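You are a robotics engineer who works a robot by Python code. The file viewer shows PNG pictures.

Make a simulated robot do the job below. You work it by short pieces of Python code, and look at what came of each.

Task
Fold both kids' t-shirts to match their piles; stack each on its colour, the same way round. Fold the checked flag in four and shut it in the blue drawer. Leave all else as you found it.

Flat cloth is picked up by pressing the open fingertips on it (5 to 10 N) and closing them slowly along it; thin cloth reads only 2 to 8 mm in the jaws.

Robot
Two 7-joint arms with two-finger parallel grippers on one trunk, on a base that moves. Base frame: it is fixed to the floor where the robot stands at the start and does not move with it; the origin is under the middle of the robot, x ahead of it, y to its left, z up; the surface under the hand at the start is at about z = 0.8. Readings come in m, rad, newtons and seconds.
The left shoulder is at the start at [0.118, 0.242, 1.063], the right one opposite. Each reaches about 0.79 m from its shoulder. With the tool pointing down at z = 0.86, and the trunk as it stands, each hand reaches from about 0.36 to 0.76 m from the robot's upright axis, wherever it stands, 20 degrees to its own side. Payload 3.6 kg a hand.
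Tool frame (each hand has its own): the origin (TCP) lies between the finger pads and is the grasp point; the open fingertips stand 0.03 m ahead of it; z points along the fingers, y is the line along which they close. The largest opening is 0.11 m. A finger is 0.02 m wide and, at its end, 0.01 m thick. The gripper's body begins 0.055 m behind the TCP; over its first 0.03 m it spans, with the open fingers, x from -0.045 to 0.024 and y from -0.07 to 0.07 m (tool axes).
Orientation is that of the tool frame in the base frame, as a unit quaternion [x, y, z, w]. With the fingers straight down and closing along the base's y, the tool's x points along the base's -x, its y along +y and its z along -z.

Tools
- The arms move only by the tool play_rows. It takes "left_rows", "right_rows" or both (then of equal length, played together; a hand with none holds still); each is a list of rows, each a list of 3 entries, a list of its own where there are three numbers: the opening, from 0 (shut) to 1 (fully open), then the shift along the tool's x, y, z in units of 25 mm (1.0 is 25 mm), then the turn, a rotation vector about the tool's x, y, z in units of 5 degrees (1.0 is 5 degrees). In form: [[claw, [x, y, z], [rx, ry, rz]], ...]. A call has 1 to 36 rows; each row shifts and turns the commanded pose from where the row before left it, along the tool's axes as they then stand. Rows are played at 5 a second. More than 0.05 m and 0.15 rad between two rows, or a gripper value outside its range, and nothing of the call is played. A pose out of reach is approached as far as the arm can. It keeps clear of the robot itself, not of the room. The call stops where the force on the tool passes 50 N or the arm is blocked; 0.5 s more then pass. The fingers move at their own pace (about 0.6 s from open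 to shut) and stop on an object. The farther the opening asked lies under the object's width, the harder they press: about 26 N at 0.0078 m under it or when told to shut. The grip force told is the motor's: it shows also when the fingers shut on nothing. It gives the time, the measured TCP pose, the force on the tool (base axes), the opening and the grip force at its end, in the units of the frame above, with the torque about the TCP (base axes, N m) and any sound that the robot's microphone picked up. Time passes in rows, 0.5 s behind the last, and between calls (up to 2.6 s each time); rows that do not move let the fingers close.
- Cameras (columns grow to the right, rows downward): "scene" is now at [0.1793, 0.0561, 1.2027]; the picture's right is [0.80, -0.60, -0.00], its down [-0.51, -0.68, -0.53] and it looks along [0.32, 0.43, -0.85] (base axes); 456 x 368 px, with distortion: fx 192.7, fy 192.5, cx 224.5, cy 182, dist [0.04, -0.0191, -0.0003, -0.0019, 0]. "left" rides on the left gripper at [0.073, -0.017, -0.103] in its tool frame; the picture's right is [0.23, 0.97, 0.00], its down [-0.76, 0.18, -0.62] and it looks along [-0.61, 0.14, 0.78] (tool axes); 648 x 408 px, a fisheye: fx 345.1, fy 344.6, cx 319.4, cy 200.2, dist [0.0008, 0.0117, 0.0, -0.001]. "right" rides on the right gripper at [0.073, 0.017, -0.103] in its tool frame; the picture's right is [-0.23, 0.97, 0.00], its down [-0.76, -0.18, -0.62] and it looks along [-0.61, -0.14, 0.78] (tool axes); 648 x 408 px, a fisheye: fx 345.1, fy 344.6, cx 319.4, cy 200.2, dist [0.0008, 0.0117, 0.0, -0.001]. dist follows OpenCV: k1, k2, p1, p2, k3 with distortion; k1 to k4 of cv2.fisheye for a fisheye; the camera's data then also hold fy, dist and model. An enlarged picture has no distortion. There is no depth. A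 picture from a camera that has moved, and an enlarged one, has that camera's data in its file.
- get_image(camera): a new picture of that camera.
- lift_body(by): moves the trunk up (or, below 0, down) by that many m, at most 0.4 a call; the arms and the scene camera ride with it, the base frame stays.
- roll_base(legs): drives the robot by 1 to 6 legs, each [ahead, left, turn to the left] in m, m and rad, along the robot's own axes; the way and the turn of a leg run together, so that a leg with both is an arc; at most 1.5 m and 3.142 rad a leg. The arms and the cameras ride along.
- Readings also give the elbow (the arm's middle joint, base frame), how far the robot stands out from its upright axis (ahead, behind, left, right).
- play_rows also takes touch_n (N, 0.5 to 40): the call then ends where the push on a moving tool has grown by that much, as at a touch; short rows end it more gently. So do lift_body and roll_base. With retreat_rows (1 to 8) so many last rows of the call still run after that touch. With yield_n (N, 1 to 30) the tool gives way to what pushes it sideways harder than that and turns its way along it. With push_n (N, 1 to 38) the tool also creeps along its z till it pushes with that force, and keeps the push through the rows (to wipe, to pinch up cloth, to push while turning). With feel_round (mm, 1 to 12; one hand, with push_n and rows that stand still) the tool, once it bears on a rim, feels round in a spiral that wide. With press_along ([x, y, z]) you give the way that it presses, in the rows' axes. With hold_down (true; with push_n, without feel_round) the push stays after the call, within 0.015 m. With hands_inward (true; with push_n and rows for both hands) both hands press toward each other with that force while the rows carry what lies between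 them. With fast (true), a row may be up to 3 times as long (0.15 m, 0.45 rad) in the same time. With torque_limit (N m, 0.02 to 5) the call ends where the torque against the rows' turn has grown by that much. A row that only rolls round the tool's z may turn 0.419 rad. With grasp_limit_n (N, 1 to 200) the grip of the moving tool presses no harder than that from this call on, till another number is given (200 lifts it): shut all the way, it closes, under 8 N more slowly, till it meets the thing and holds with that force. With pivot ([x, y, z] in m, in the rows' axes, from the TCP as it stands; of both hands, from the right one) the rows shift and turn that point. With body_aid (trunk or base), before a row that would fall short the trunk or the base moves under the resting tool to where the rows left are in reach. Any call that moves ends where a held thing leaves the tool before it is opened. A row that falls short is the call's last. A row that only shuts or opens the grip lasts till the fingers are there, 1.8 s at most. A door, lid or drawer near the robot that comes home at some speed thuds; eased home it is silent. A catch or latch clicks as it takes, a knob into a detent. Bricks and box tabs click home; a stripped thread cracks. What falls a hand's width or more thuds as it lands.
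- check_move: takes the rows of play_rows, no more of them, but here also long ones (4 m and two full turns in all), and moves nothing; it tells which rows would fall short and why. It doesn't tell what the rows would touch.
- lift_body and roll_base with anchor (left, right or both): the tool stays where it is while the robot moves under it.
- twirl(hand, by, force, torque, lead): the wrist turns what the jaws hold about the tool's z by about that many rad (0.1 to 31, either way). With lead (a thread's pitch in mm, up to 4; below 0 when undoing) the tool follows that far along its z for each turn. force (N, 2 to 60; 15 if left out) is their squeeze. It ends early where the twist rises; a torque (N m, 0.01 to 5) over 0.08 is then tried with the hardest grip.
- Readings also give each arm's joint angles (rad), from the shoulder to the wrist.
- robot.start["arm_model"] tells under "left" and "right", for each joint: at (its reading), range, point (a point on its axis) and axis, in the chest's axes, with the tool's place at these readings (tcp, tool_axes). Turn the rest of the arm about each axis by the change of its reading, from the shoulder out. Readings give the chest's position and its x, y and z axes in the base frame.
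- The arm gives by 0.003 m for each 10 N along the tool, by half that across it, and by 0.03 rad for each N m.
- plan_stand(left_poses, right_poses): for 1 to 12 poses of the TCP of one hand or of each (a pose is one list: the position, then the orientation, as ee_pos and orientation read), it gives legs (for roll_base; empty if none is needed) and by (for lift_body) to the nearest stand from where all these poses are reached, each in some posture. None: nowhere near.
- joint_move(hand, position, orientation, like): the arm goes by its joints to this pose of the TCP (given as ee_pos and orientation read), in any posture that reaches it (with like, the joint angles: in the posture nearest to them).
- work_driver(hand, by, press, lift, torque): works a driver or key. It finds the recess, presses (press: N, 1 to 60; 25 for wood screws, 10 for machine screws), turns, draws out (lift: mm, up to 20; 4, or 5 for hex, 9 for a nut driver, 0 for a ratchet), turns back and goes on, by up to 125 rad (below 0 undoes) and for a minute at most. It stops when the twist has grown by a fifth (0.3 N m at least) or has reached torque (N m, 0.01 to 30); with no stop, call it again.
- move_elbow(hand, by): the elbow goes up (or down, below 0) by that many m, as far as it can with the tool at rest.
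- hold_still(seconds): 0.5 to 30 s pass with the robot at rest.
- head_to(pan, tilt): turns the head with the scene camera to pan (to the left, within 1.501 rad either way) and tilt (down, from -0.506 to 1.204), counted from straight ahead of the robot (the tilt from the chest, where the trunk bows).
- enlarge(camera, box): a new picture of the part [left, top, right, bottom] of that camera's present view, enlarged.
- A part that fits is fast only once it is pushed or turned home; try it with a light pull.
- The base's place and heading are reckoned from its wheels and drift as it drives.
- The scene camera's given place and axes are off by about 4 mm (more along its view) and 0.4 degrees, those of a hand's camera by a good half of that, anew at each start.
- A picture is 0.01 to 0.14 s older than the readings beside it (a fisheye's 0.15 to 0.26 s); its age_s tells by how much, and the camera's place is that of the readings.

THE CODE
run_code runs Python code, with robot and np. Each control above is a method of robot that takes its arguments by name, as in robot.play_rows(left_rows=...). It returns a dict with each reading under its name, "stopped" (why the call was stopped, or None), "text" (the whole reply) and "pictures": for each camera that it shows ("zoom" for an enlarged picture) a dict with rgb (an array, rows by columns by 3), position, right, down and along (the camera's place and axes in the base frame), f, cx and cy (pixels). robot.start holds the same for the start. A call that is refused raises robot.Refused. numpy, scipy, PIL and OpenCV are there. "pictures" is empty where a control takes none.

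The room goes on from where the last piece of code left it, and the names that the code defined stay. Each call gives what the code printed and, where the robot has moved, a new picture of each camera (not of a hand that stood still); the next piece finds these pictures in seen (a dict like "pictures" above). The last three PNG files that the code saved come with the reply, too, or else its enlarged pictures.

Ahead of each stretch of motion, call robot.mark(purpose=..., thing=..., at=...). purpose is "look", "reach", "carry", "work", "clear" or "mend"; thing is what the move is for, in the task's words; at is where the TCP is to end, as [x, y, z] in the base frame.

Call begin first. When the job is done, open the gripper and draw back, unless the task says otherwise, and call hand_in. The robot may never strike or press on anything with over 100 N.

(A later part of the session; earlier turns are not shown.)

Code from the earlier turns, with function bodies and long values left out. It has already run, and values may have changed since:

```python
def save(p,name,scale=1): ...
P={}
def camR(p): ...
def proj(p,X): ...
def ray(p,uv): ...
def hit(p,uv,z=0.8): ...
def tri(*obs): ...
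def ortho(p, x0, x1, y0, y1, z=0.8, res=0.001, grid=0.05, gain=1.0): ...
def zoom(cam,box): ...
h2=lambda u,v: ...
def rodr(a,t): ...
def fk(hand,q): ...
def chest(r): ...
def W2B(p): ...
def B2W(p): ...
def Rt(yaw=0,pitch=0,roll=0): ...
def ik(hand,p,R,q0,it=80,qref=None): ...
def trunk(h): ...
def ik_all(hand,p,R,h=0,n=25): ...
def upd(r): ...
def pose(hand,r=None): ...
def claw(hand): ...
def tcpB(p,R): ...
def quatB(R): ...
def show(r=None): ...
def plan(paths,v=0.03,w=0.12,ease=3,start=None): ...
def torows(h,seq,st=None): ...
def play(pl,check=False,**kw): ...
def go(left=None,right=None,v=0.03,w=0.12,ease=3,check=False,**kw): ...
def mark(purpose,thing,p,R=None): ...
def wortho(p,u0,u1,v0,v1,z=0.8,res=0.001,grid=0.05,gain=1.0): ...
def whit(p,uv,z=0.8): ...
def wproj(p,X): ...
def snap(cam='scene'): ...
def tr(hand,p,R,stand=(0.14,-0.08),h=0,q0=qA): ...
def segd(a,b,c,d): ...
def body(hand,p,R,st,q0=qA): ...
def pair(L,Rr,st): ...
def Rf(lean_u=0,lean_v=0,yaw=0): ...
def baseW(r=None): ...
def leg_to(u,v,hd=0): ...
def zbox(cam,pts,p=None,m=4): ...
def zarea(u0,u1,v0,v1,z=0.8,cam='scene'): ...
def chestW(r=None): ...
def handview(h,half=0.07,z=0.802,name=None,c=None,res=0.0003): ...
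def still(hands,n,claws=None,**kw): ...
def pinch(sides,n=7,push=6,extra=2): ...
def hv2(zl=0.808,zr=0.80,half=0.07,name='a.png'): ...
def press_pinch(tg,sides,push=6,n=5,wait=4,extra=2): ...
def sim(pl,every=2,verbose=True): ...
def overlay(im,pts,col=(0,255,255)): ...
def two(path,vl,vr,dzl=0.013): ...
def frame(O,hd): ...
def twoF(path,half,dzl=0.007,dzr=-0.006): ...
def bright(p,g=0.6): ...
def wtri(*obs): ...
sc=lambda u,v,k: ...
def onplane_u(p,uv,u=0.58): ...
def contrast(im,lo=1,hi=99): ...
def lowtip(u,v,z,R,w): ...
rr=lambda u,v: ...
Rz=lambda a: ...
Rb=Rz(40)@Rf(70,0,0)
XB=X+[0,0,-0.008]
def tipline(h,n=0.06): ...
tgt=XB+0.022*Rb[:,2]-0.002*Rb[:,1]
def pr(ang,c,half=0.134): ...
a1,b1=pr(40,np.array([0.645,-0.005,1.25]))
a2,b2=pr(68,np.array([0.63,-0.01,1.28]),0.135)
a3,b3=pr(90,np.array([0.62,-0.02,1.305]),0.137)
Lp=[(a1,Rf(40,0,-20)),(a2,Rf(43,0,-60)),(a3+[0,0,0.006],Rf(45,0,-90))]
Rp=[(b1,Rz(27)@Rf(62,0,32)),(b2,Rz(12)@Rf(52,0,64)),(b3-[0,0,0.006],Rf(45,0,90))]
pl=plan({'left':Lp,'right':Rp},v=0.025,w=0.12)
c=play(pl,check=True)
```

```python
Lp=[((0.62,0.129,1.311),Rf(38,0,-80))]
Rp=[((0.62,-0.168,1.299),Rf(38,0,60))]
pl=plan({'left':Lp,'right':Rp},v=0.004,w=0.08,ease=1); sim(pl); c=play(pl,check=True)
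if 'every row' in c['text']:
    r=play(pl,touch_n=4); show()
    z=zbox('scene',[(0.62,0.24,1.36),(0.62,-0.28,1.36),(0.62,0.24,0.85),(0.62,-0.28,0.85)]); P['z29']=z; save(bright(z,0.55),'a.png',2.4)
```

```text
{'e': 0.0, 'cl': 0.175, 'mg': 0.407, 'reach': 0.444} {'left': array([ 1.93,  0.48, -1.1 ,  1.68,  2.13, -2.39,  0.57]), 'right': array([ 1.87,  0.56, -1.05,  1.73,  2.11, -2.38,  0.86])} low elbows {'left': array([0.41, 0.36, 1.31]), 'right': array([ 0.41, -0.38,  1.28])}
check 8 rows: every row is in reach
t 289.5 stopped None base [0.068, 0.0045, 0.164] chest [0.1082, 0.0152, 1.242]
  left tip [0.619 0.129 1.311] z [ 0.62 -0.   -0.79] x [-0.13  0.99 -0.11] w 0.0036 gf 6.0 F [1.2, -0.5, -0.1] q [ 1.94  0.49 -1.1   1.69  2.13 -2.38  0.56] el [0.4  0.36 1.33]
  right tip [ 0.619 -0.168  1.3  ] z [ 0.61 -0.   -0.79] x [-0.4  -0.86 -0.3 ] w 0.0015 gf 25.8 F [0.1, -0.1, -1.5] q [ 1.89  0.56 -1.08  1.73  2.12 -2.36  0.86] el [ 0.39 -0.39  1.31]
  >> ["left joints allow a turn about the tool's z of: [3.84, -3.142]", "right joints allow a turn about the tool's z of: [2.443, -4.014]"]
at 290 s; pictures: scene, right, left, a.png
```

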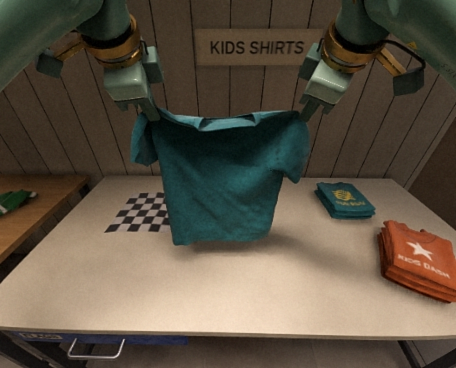

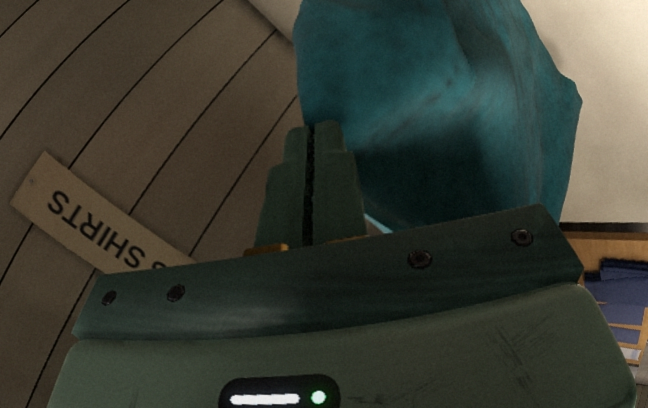

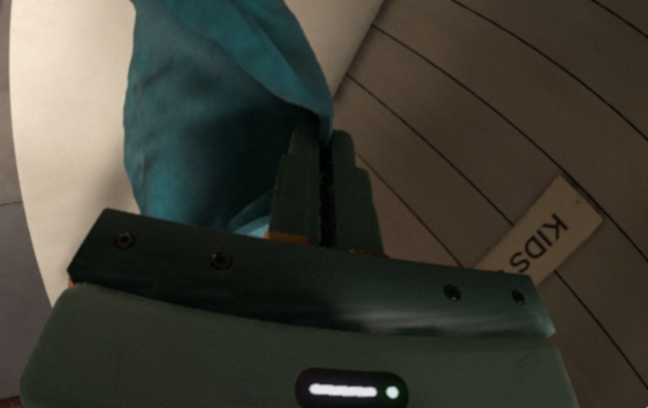

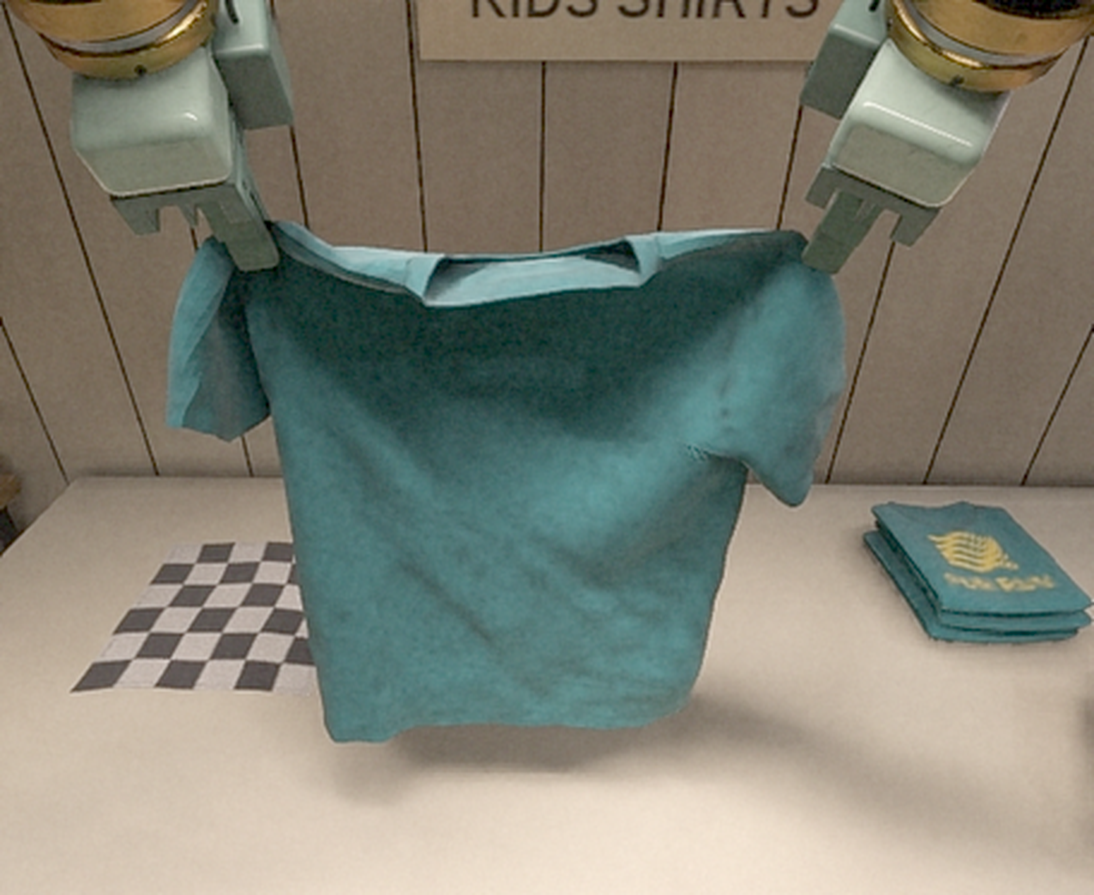

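```python
mark('carry','teal t-shirt, lay it flat on the table',(0.845,-0.23,0.82),Rf(15,0,90))
r=upd(robot.roll_base(legs=[leg_to(-0.22,-0.075,0)])); show(); print(baseW())
r=upd(robot.lift_body(by=-0.178)); show()
pL,RL=pose('left'); pR,RR=pose('right'); vc=(pL[1]+pR[1])/2; hs=0.149; u0=(pL[0]+pR[0])/2; print(vc,u0)
path=[(u0+0.005,1.05,32),(u0+0.05,1.015,28),(u0+0.14,0.975,22)]
Lp=[((u,vc+hs,z+0.006),Rf(t,0,-82)) for u,z,t in path]; Rp=[((u,vc-hs,z-0.006),Rf(t,0,68)) for u,z,t in path]
pl=plan({'left':Lp,'right':Rp},v=0.02); sim(pl); c=play(pl,check=True)
if 'every row' in c['text']:
    r=play(pl); show()
    z=zbox('scene',[(0.47,0.2,1.0),(0.47,-0.36,1.0),(0.4,0.2,0.6),(0.4,-0.36,0.6)]); save(bright(z,0.55),'a.png',2.4)
```

```text
t 292.4 stopped None base [-0.2058, -0.1064, 0.158] chest [-0.1662, -0.0973, 1.2419]
  left tip [0.331 0.061 1.31 ] z [ 0.61 -0.   -0.79] x [-0.13  0.99 -0.11] w 0.0036 gf 5.5 F [1.0, -0.3, -0.1] q [ 1.94  0.49 -1.1   1.68  2.13 -2.38  0.56] el [0.12 0.29 1.33]
  right tip [ 0.33  -0.236  1.298] z [ 0.61 -0.   -0.79] x [-0.4  -0.86 -0.31] w 0.0015 gf 26.0 F [0.7, -0.2, -1.4] q [ 1.89  0.56 -1.07  1.74  2.1  -2.35  0.86] el [ 0.1  -0.46  1.31]
[-0.221 -0.071 -0.547]
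t 295.4 stopped None base [-0.2061, -0.1065, 0.158] chest [-0.1063, -0.0882, 1.0644]
  left tip [0.328 0.061 1.135] z [ 0.62 -0.   -0.79] x [-0.13  0.99 -0.11] w 0.0036 gf 6.4 F [0.6, -0.4, 0.1] q [ 2.5   0.62 -1.49  1.9   2.25 -2.02  0.55] el [0.12 0.33 1.22]
  right tip [ 0.326 -0.236  1.123] z [ 0.61 -0.   -0.79] x [-0.4  -0.86 -0.31] w 0.0015 gf 25.8 F [-0.1, -0.3, -1.0] q [ 2.44  0.71 -1.46  1.94  2.22 -2.02  0.85] el [ 0.1 -0.5  1.2]
-0.08764534666981416 0.3273142883351777
{'e': 0.0, 'cl': 0.193, 'mg': 0.482, 'reach': 0.511} {'left': array([ 2.06,  0.42, -1.49,  1.31,  2.  , -1.87,  0.06]), 'right': array([ 2.  ,  0.47, -1.43,  1.34,  1.96, -1.87,  0.25])} low elbows {'left': array([0.19, 0.27, 1.12]), 'right': array([ 0.18, -0.43,  1.11])}
check 15 rows: every row is in reach
t 299.3 stopped None base [-0.2061, -0.1065, 0.158] chest [-0.1056, -0.0879, 1.064]
  left tip [0.468 0.061 0.978] z [ 0.37  0.   -0.93] x [-0.12  0.99 -0.05] w 0.0036 gf 5.8 F [0.4, -0.6, -0.2] q [ 2.06  0.42 -1.5   1.31  2.01 -1.86  0.06] el [0.19 0.27 1.12]
  right tip [ 0.469 -0.236  0.967] z [ 0.38 -0.   -0.93] x [-0.35 -0.93 -0.14] w 0.0015 gf 25.6 F [0.5, -0.4, -0.5] q [ 2.    0.48 -1.45  1.34  1.96 -1.86  0.25] el [ 0.18 -0.43  1.11]
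  >> ["left joints allow a turn about the tool's z of: [3.142, -3.316]", "right joints allow a turn about the tool's z of: [3.142, -3.316]"]
at 300 s; pictures: scene, right, left, a.png
```

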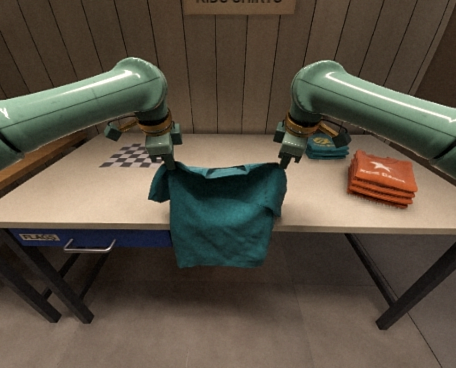

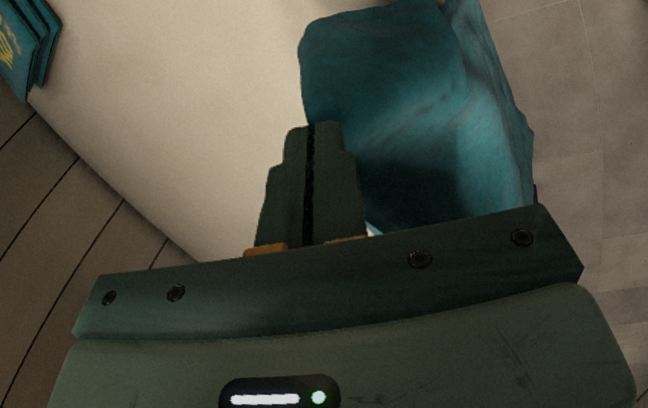

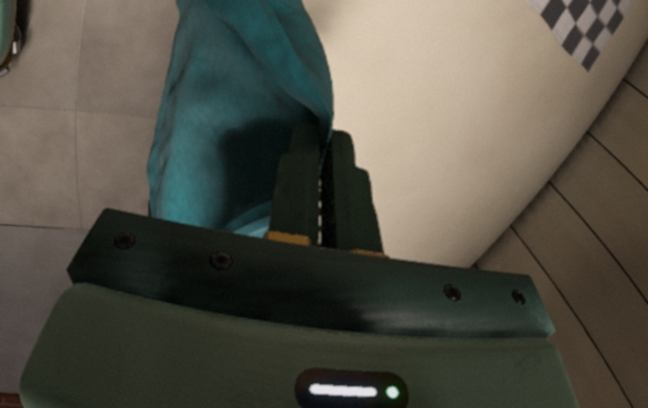

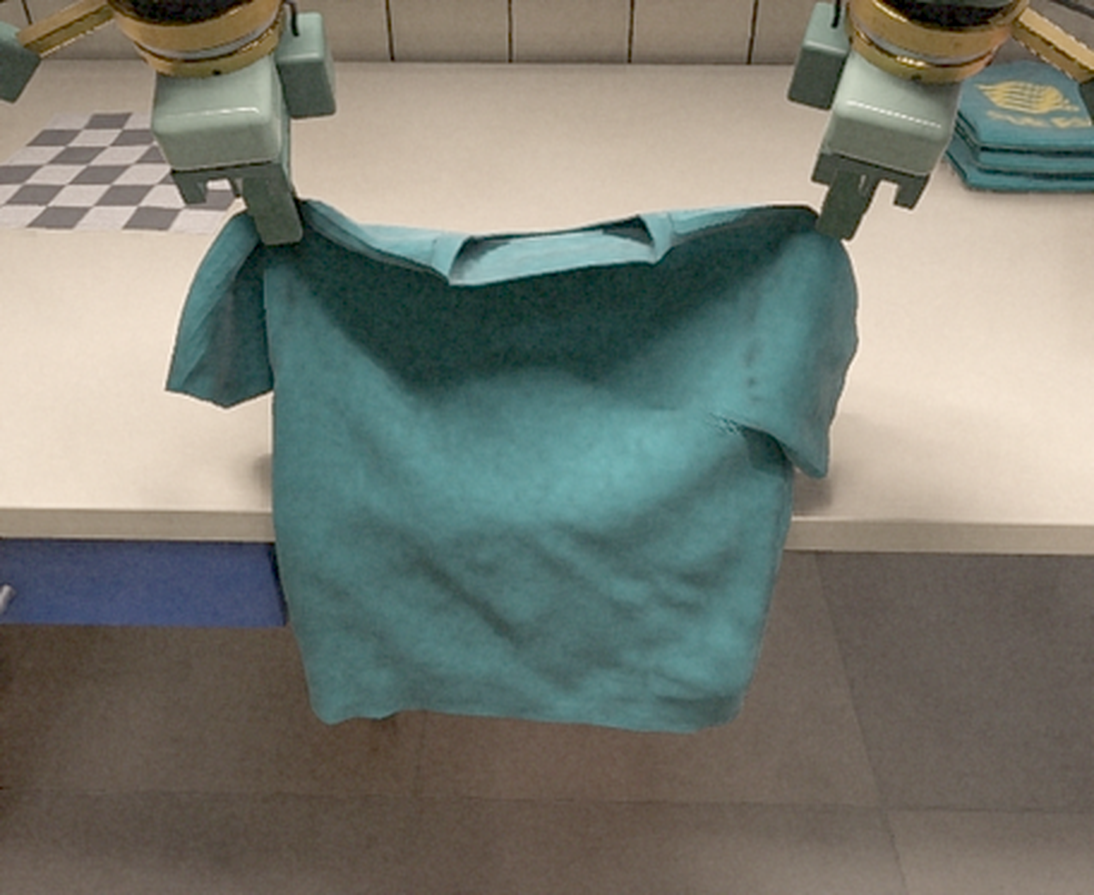

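```python
r=upd(robot.roll_base(legs=[leg_to(0.115,-0.085,0)])); show(); print(baseW())
r=upd(robot.head_to(pan=0.0,tilt=0.95))
z=zarea(0.38,0.9,-0.36,0.2,0.82); save(bright(z,0.55),'a.png',2.4)
save(bright(wortho(snap(),0.36,0.96,-0.38,0.21,z=0.803,res=0.0008),0.7),'b.png')
```

```text
t 308.0 stopped None base [0.1325, -0.0608, 0.159] chest [0.23, -0.0459, 1.0642]
  left tip [0.805 0.049 0.978] z [ 0.37  0.   -0.93] x [-0.13  0.99 -0.05] w 0.0036 gf 5.4 F [0.6, -0.3, 0.0] q [ 2.06  0.42 -1.5   1.32  2.01 -1.86  0.06] el [0.53 0.26 1.12]
  right tip [ 0.807 -0.248  0.966] z [ 0.38  0.   -0.93] x [-0.34 -0.93 -0.14] w 0.0015 gf 25.9 F [0.4, -0.3, -0.8] q [ 2.    0.48 -1.45  1.34  1.96 -1.86  0.25] el [ 0.52 -0.45  1.11]
[ 0.121 -0.082 -0.49 ]
at 309 s; pictures: scene, right, left, a.png, b.png
```

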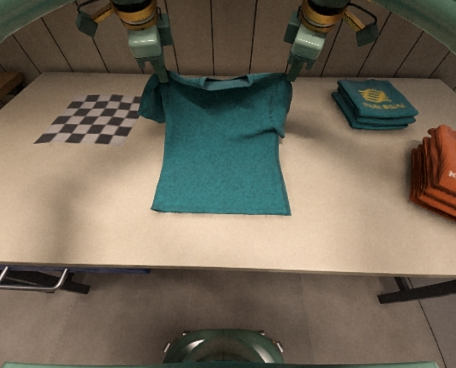

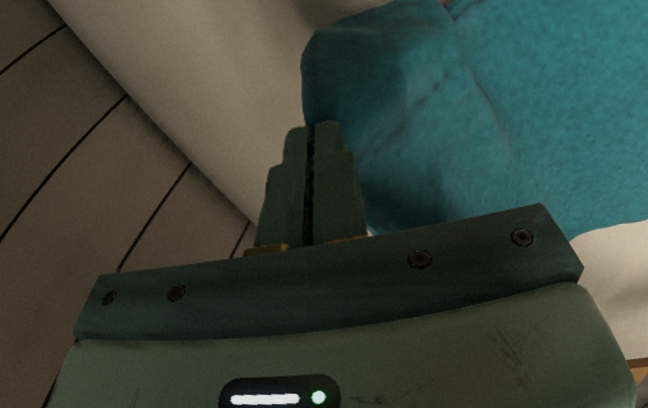

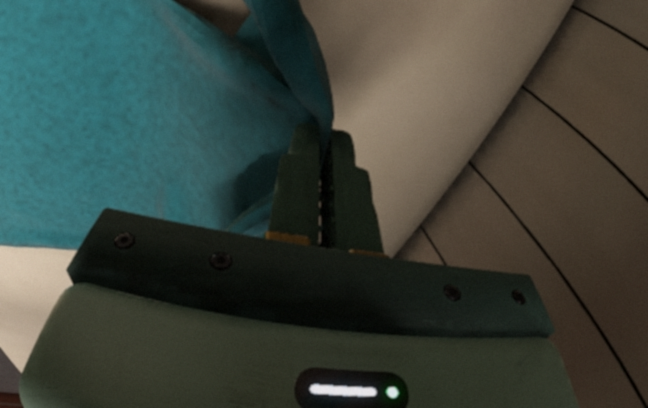

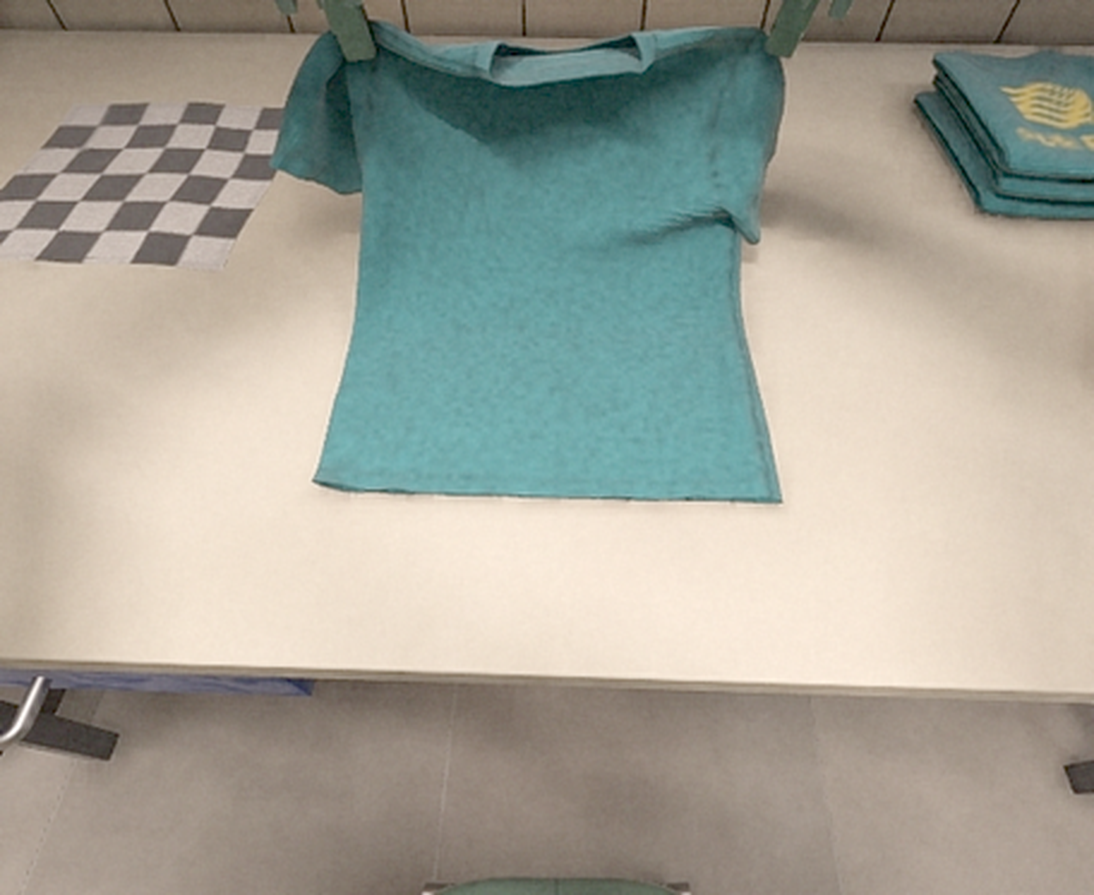

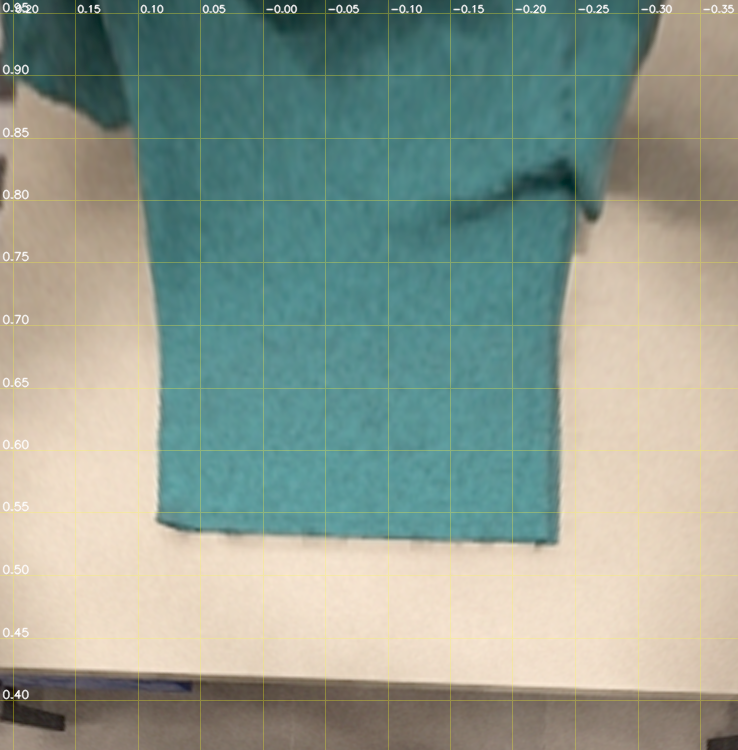

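```python
show()
p=snap('scene')
save(bright(p['rgb'],0.8),'a.png',2)
pl_=snap('left'); pr_=snap('right')
save(np.hstack([bright(pl_['rgb'],0.8),bright(pr_['rgb'],0.8)]),'b.png',1)
import inspect
```

```text
t 309.5 stopped None base [0.1325, -0.0608, 0.159] chest [0.2296, -0.046, 1.0642]
  left tip [0.804 0.049 0.979] z [ 0.37  0.   -0.93] x [-0.13  0.99 -0.05] w 0.0036 gf 5.5 F [0.7, -0.2, -0.2] q [ 2.06  0.42 -1.5   1.32  2.01 -1.86  0.06] el [0.53 0.26 1.12]
  right tip [ 0.807 -0.248  0.967] z [ 0.38  0.   -0.93] x [-0.34 -0.93 -0.14] w 0.0015 gf 26.1 F [0.4, -0.5, -0.9] q [ 2.    0.48 -1.45  1.34  1.96 -1.86  0.25] el [ 0.52 -0.45  1.11]
at 309 s; pictures: a.png, b.png
```

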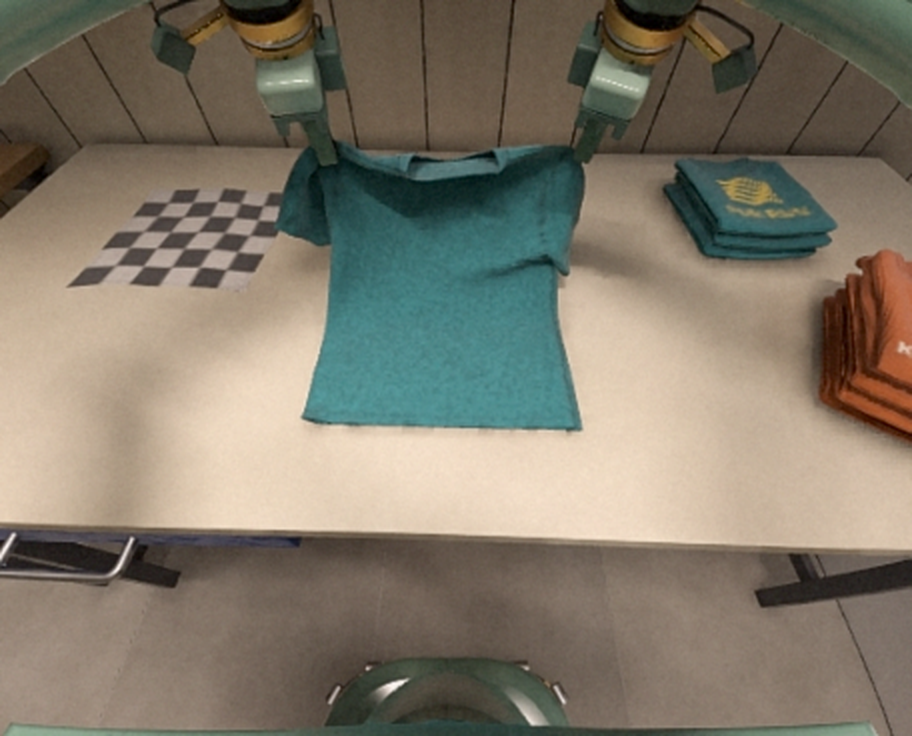

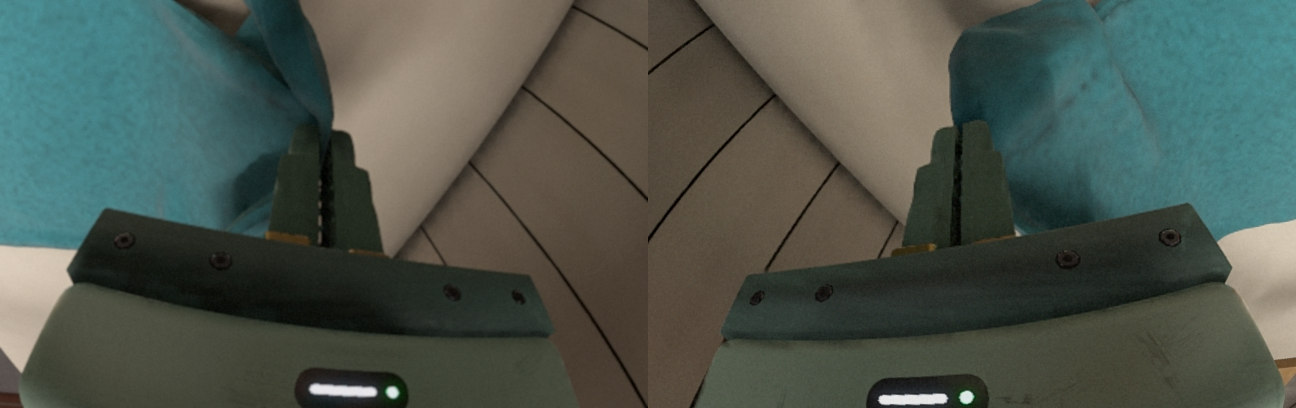

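```python
z1=zoom('scene',[250,55,320,150]); z2=zoom('scene',[120,55,190,150])
print(z1['rgb'].shape)
save(np.hstack([bright(z2['rgb'],0.7),bright(z1['rgb'],0.7)]),'a.png',1.5)
print([k for k in P.keys()])
```

```text
(373, 456, 3)
['s0', 's1', 's2', 'z_teal', 'z_or', 'z_sh', 's3', 'z_cr', 's4', 'r4', 'l4', 'z_or2', 's5', 'r5', 'l5', 'z_teal2', 'z_sh2', 'z_flag', 'z_dr', 's6', 'r6', 'l6', 'z6sh', 'z6or', 's7', 'z8', 's9', 'z9', 'z10', 's11', 'l11', 'r11', 'h_s', 'h_l', 'h_r', 's12', 'z12', 'z12a', 'z12b', 'l13', 'zl13', 'l14', 'zl14', 'z14', 'z14b', 'z15', 'z16', 'z17', 'zl18', 'l18', 'z19', 'zl20', 'zl21', 'zl22', 'z23', 'zr23', 'z24', 'zr24', 'z25', 'zr25', 'z26', 'zr26', 'z26b', 'zr26b', 'zr27', 'z27', 'z28', 'z29']
at 309 s; pictures: a.png
```

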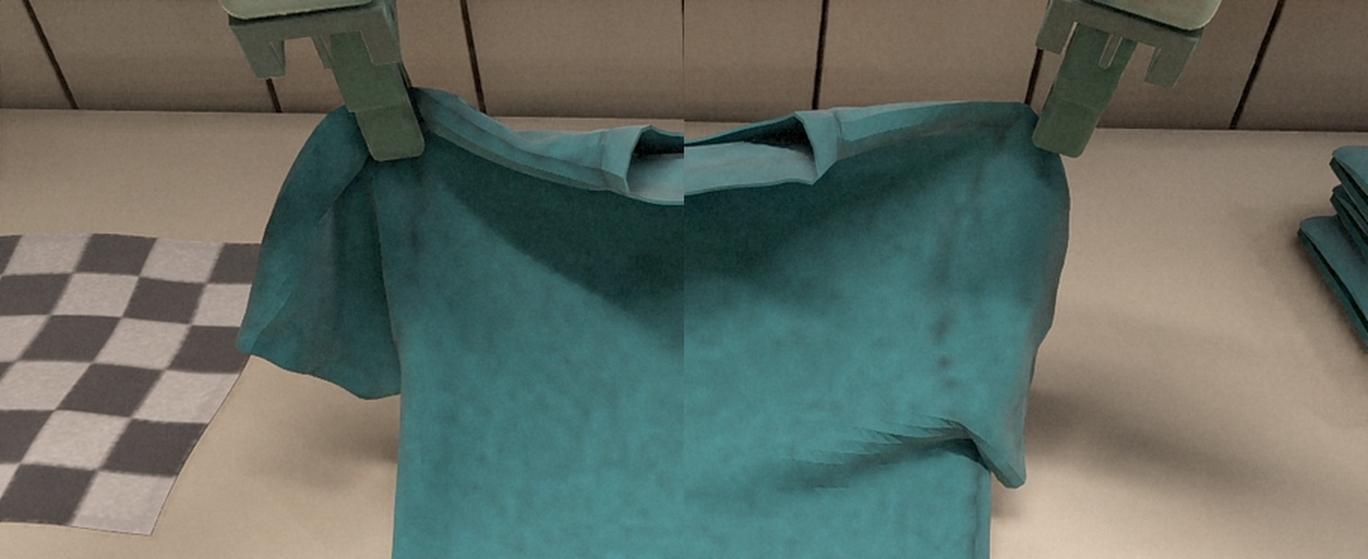

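```python
for lean in (10,15,20,25,30):
    for uu in (0.895,):
        pl=plan({'left':[((0.85,0.049,0.92),Rf(22,0,-85),0),((uu,0.049,0.815),Rf(lean,0,-88),0)],'right':[((0.85,-0.248,0.908),Rf(22,0,72),0),((uu,-0.248,0.803),Rf(lean,0,78),0)]},v=0.015)
        print(lean,uu,end=' '); sim(pl)
c=play(pl,check=True)
p=snap('scene')
save(wortho(p,0.38,1.0,-0.4,0.25,z=0.802,res=0.001),'a.png')
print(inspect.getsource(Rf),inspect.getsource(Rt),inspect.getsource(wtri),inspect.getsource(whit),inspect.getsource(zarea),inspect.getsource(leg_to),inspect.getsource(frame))
```

```text
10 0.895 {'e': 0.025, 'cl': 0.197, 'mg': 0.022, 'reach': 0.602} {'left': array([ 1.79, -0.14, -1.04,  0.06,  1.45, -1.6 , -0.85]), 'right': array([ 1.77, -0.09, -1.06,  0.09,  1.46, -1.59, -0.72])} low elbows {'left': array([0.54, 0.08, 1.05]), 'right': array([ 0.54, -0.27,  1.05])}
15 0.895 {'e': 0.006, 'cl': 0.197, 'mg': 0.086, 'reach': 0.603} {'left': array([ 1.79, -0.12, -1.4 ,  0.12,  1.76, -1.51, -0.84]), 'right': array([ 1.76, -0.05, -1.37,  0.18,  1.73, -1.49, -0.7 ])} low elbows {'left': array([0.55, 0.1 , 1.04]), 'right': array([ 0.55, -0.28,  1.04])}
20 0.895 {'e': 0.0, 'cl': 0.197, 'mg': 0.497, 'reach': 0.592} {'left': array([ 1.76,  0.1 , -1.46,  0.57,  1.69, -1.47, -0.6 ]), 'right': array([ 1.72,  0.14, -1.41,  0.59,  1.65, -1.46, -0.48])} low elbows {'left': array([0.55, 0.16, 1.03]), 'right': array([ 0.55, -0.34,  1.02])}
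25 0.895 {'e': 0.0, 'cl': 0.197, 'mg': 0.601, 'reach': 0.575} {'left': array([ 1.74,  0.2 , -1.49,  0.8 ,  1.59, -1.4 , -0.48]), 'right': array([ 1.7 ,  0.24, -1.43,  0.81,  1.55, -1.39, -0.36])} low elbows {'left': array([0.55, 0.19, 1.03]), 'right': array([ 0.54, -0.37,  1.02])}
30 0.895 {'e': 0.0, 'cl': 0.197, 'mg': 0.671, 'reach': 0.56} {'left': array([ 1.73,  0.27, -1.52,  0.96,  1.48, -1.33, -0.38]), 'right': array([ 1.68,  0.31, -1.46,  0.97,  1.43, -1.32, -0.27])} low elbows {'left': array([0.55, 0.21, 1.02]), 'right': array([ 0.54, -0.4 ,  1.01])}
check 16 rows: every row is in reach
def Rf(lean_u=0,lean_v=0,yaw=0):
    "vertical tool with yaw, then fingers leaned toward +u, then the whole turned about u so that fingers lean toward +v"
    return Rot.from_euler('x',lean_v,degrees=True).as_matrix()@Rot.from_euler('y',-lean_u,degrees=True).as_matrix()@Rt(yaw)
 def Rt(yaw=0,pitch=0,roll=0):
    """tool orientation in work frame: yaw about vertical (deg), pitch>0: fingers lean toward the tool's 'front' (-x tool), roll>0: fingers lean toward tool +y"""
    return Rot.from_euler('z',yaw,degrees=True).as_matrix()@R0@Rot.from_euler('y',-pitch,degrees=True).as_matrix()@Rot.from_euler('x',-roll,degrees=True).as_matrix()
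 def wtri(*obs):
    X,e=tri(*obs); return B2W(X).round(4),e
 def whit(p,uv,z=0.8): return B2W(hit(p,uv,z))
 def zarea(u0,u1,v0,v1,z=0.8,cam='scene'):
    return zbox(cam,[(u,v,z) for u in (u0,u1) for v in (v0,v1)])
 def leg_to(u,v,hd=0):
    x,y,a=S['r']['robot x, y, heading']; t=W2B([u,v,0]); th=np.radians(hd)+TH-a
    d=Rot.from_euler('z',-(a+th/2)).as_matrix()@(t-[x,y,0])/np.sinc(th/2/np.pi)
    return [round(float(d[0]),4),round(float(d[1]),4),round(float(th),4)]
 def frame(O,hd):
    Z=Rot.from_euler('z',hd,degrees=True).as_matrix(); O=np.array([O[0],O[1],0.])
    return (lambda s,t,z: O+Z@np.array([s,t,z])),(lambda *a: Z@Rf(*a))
at 309 s; pictures: scene, a.png
```

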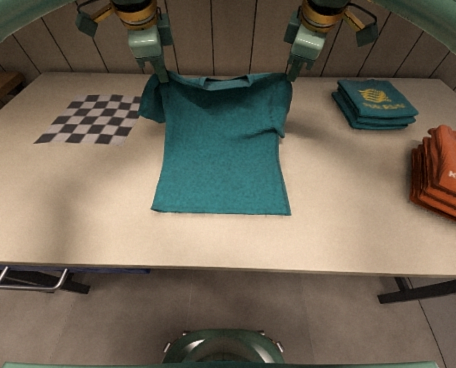

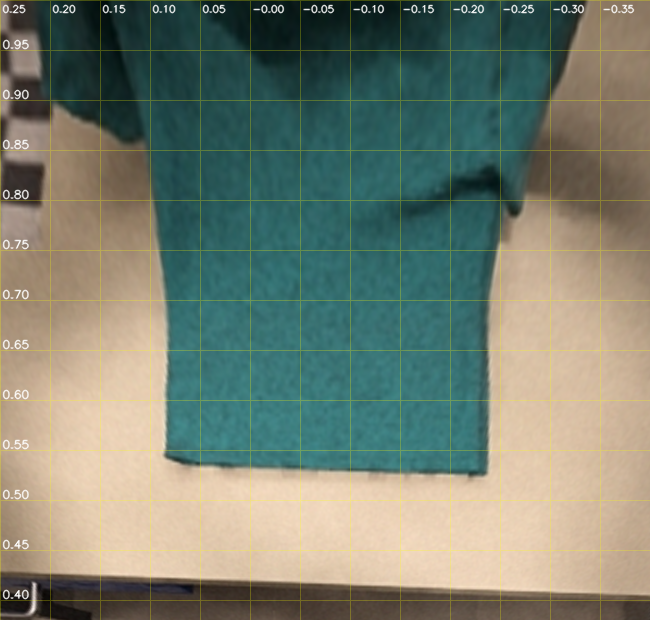

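```python
mark('carry','teal t-shirt',(0.885,-0.25,0.87),Rf(22,0,68))
pl=plan({'left':[((0.85,0.049,0.935),Rf(22,0,-82),0),((0.883,0.049,0.882),Rf(22,0,-82),0)],'right':[((0.85,-0.249,0.923),Rf(22,0,68),0),((0.88,-0.25,0.87),Rf(22,0,68),0)]},v=0.015)
sim(pl)
r=play(pl); show()
z1=zarea(0.68,1.0,-0.38,0.2,z=0.84)
save(bright(z1['rgb'],0.7),'a.png',2.5)
```

```text
{'e': 0.0, 'cl': 0.197, 'mg': 0.613, 'reach': 0.573} {'left': array([ 1.86,  0.21, -1.47,  0.83,  1.76, -1.6 , -0.32]), 'right': array([ 1.82,  0.28, -1.42,  0.89,  1.71, -1.6 , -0.1 ])} low elbows {'left': array([0.55, 0.19, 1.06]), 'right': array([ 0.54, -0.39,  1.05])}
t 312.4 stopped None base [0.1325, -0.0608, 0.159] chest [0.2297, -0.046, 1.0642]
  left tip [0.883 0.049 0.882] z [ 0.37 -0.   -0.93] x [-0.13  0.99 -0.05] w 0.0036 gf 6.2 F [0.5, -0.3, 0.2] q [ 1.86  0.21 -1.46  0.83  1.75 -1.61 -0.31] el [0.55 0.19 1.06]
  right tip [ 0.88  -0.249  0.87 ] z [ 0.38 -0.   -0.93] x [-0.34 -0.93 -0.14] w 0.0015 gf 25.8 F [0.2, 0.0, -0.4] q [ 1.81  0.28 -1.41  0.9   1.7  -1.6  -0.1 ] el [ 0.54 -0.39  1.05]
  >> ["left joints allow a turn about the tool's z of: [2.618, -3.316]", "right joints allow a turn about the tool's z of: [3.142, -2.793]"]
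at 313 s; pictures: scene, right, left, a.png
```

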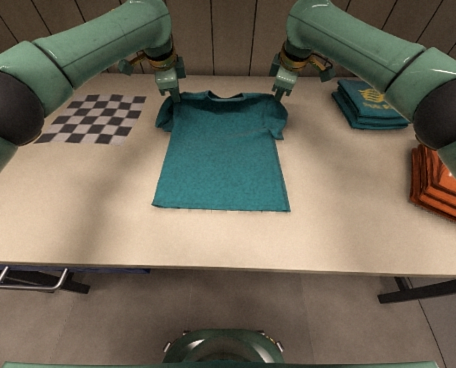

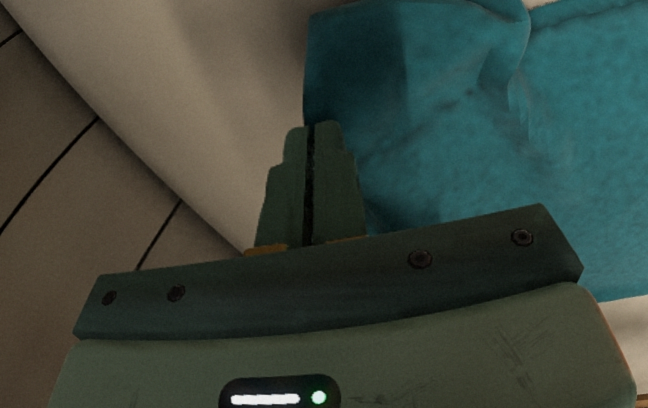

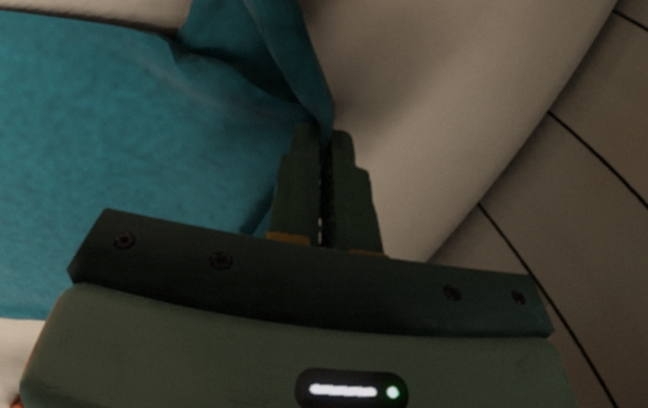

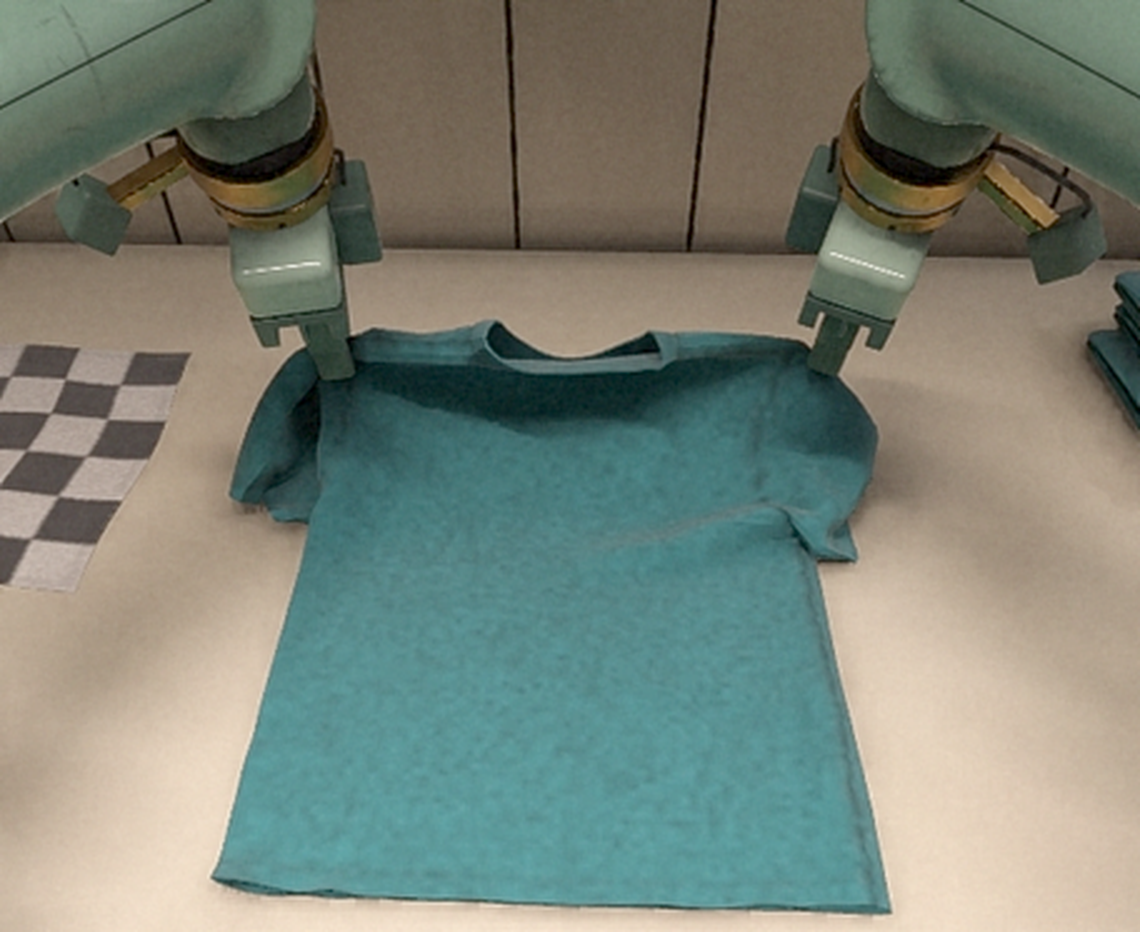

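```python
L=[((0.899,0.050,0.845),Rf(23,0,-86),0),((0.906,0.052,0.817),Rf(25,0,-90),0)]
R_=[((0.896,-0.251,0.835),Rf(23,0,77),0),((0.903,-0.253,0.809),Rf(25,0,86),0)]
pl=plan({'left':L,'right':R_},v=0.012,ease=2)
sim(pl)
mark('carry','teal t-shirt',R_[-1][0],R_[-1][1])
r=play(pl); show()
z1=zarea(0.68,1.0,-0.38,0.2,z=0.82)
save(bright(z1['rgb'],0.7),'a.png',2.5)
```

```text
{'e': 0.0, 'cl': 0.199, 'mg': 0.55, 'reach': 0.585} {'left': array([ 1.75,  0.15, -1.48,  0.68,  1.61, -1.38, -0.59]), 'right': array([ 1.71,  0.22, -1.42,  0.74,  1.56, -1.38, -0.56])} low elbows {'left': array([0.55, 0.17, 1.03]), 'right': array([ 0.54, -0.37,  1.02])}
t 315.2 stopped None base [0.1325, -0.0608, 0.159] chest [0.2296, -0.0459, 1.0642]
  left tip [0.906 0.052 0.818] z [ 0.43 -0.   -0.9 ] x [-0.  1. -0.] w 0.0036 gf 6.1 F [0.5, -0.4, 0.8] q [ 1.75  0.15 -1.47  0.69  1.59 -1.38 -0.58] el [0.55 0.17 1.03]
  right tip [ 0.902 -0.253  0.809] z [ 0.42  0.01 -0.91] x [-0.06 -1.   -0.04] w 0.0015 gf 26.2 F [0.5, -0.3, -0.8] q [ 1.71  0.22 -1.41  0.74  1.56 -1.39 -0.55] el [ 0.54 -0.37  1.02]
  >> ["left joints allow a turn about the tool's z of: [2.269, -3.491]", "right joints allow a turn about the tool's z of: [3.491, -2.443]"]
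at 315 s; pictures: scene, right, left, a.png
```

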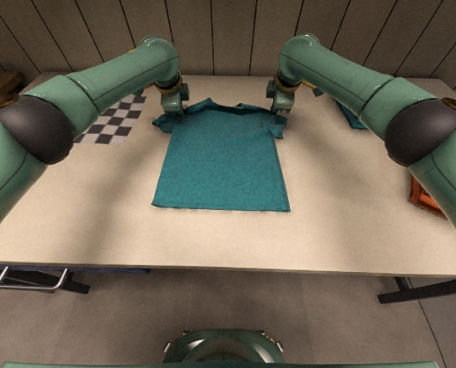

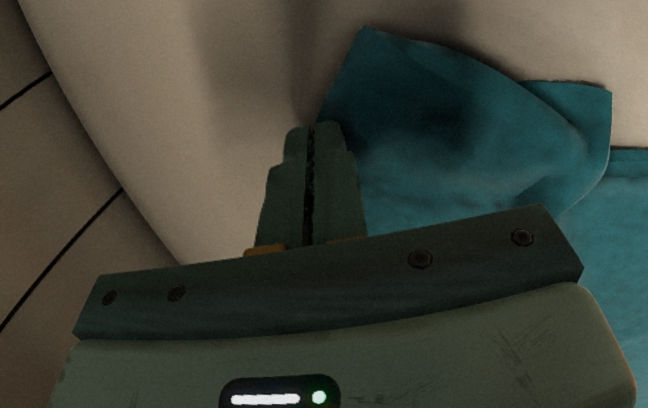

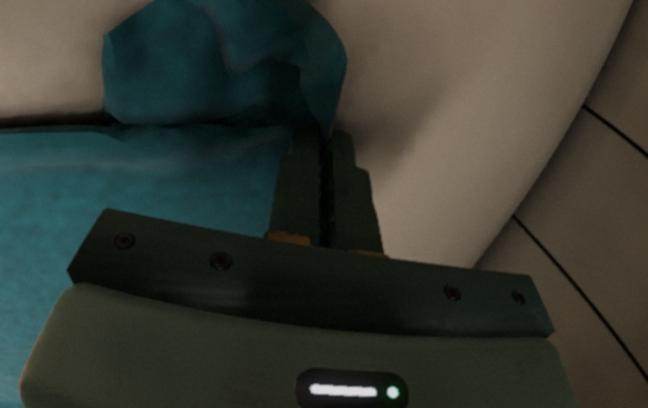

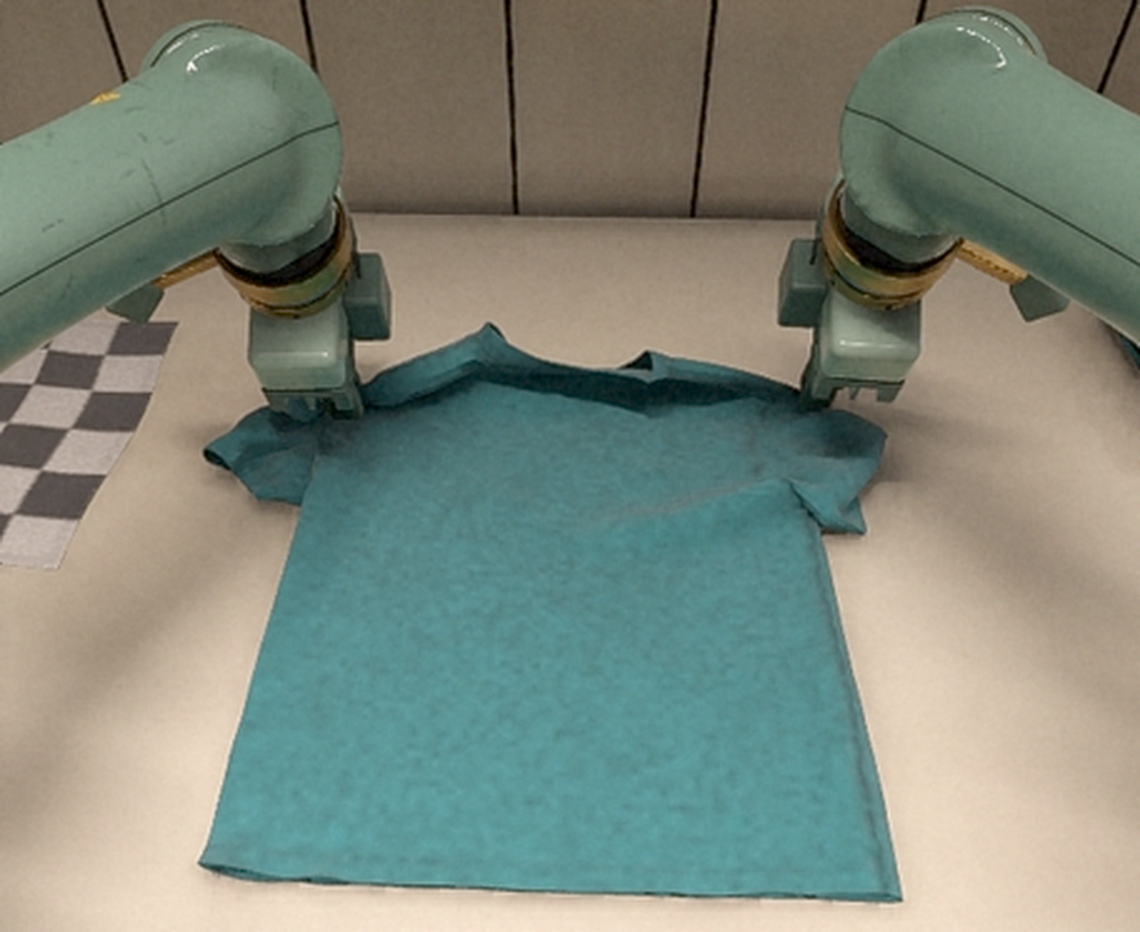

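```python
c=0.03/0.11
L=[((0.912,0.052,0.820),Rf(27,0,-90),c),((0.955,0.048,0.823),Rf(36,0,-90),c),((0.955,0.04,0.87),Rf(36,0,-90),c),((0.87,-0.005,0.885),Rf(32,0,-90),0.0)]
R_=[((0.908,-0.253,0.812),Rf(27,0,88),c),((0.95,-0.249,0.814),Rf(36,0,90),c),((0.95,-0.24,0.862),Rf(36,0,90),c),((0.87,-0.185,0.877),Rf(32,0,90),0.0)]
p0=plan({'left':[(None,None,c*0.6)],'right':[(None,None,c*0.6)]},ease=0)
pl=plan({'left':L,'right':R_},v=0.014,ease=2,start={h:(*pose(h),c*0.6) for h in ('left','right')})
pl={h:p0[h]*2+pl[h] for h in pl}
sim(pl)
mark('clear','teal t-shirt',R_[-1][0],R_[-1][1])
r=play(pl); show()
z1=zarea(0.68,1.0,-0.38,0.2,z=0.82)
save(bright(z1['rgb'],0.7),'a.png',2.5)
```

```text
{'e': 0.0, 'cl': 0.08, 'mg': 0.364, 'reach': 0.6} {'left': array([ 1.84,  0.23, -1.51,  1.12,  1.53, -1.52, -0.18]), 'right': array([ 1.8 ,  0.27, -1.45,  1.14,  1.49, -1.53, -0.22])} low elbows {'left': array([0.55, 0.13, 1.03]), 'right': array([ 0.55, -0.34,  1.02])}
t 324.5 stopped None base [0.1325, -0.0608, 0.159] chest [0.2296, -0.0459, 1.0643]
  left tip [ 0.87  -0.005  0.884] z [ 0.53  0.01 -0.85] x [0.   1.   0.01] w 0.0 gf 20.6 F [0.7, -0.1, 0.0] q [ 1.86  0.23 -1.55  1.12  1.55 -1.5  -0.18] el [0.55 0.2  1.06]
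  right tip [ 0.871 -0.185  0.878] z [ 0.53 -0.01 -0.85] x [-0.01 -1.    0.  ] w 0.0 gf 20.1 F [0.2, -0.4, -0.8] q [ 1.82  0.27 -1.48  1.14  1.51 -1.52 -0.21] el [ 0.54 -0.38  1.05]
  >> ["left joints allow a turn about the tool's z of: [2.793, -3.142]", "right joints allow a turn about the tool's z of: [3.142, -2.793]"]
at 325 s; pictures: scene, right, left, a.png
```

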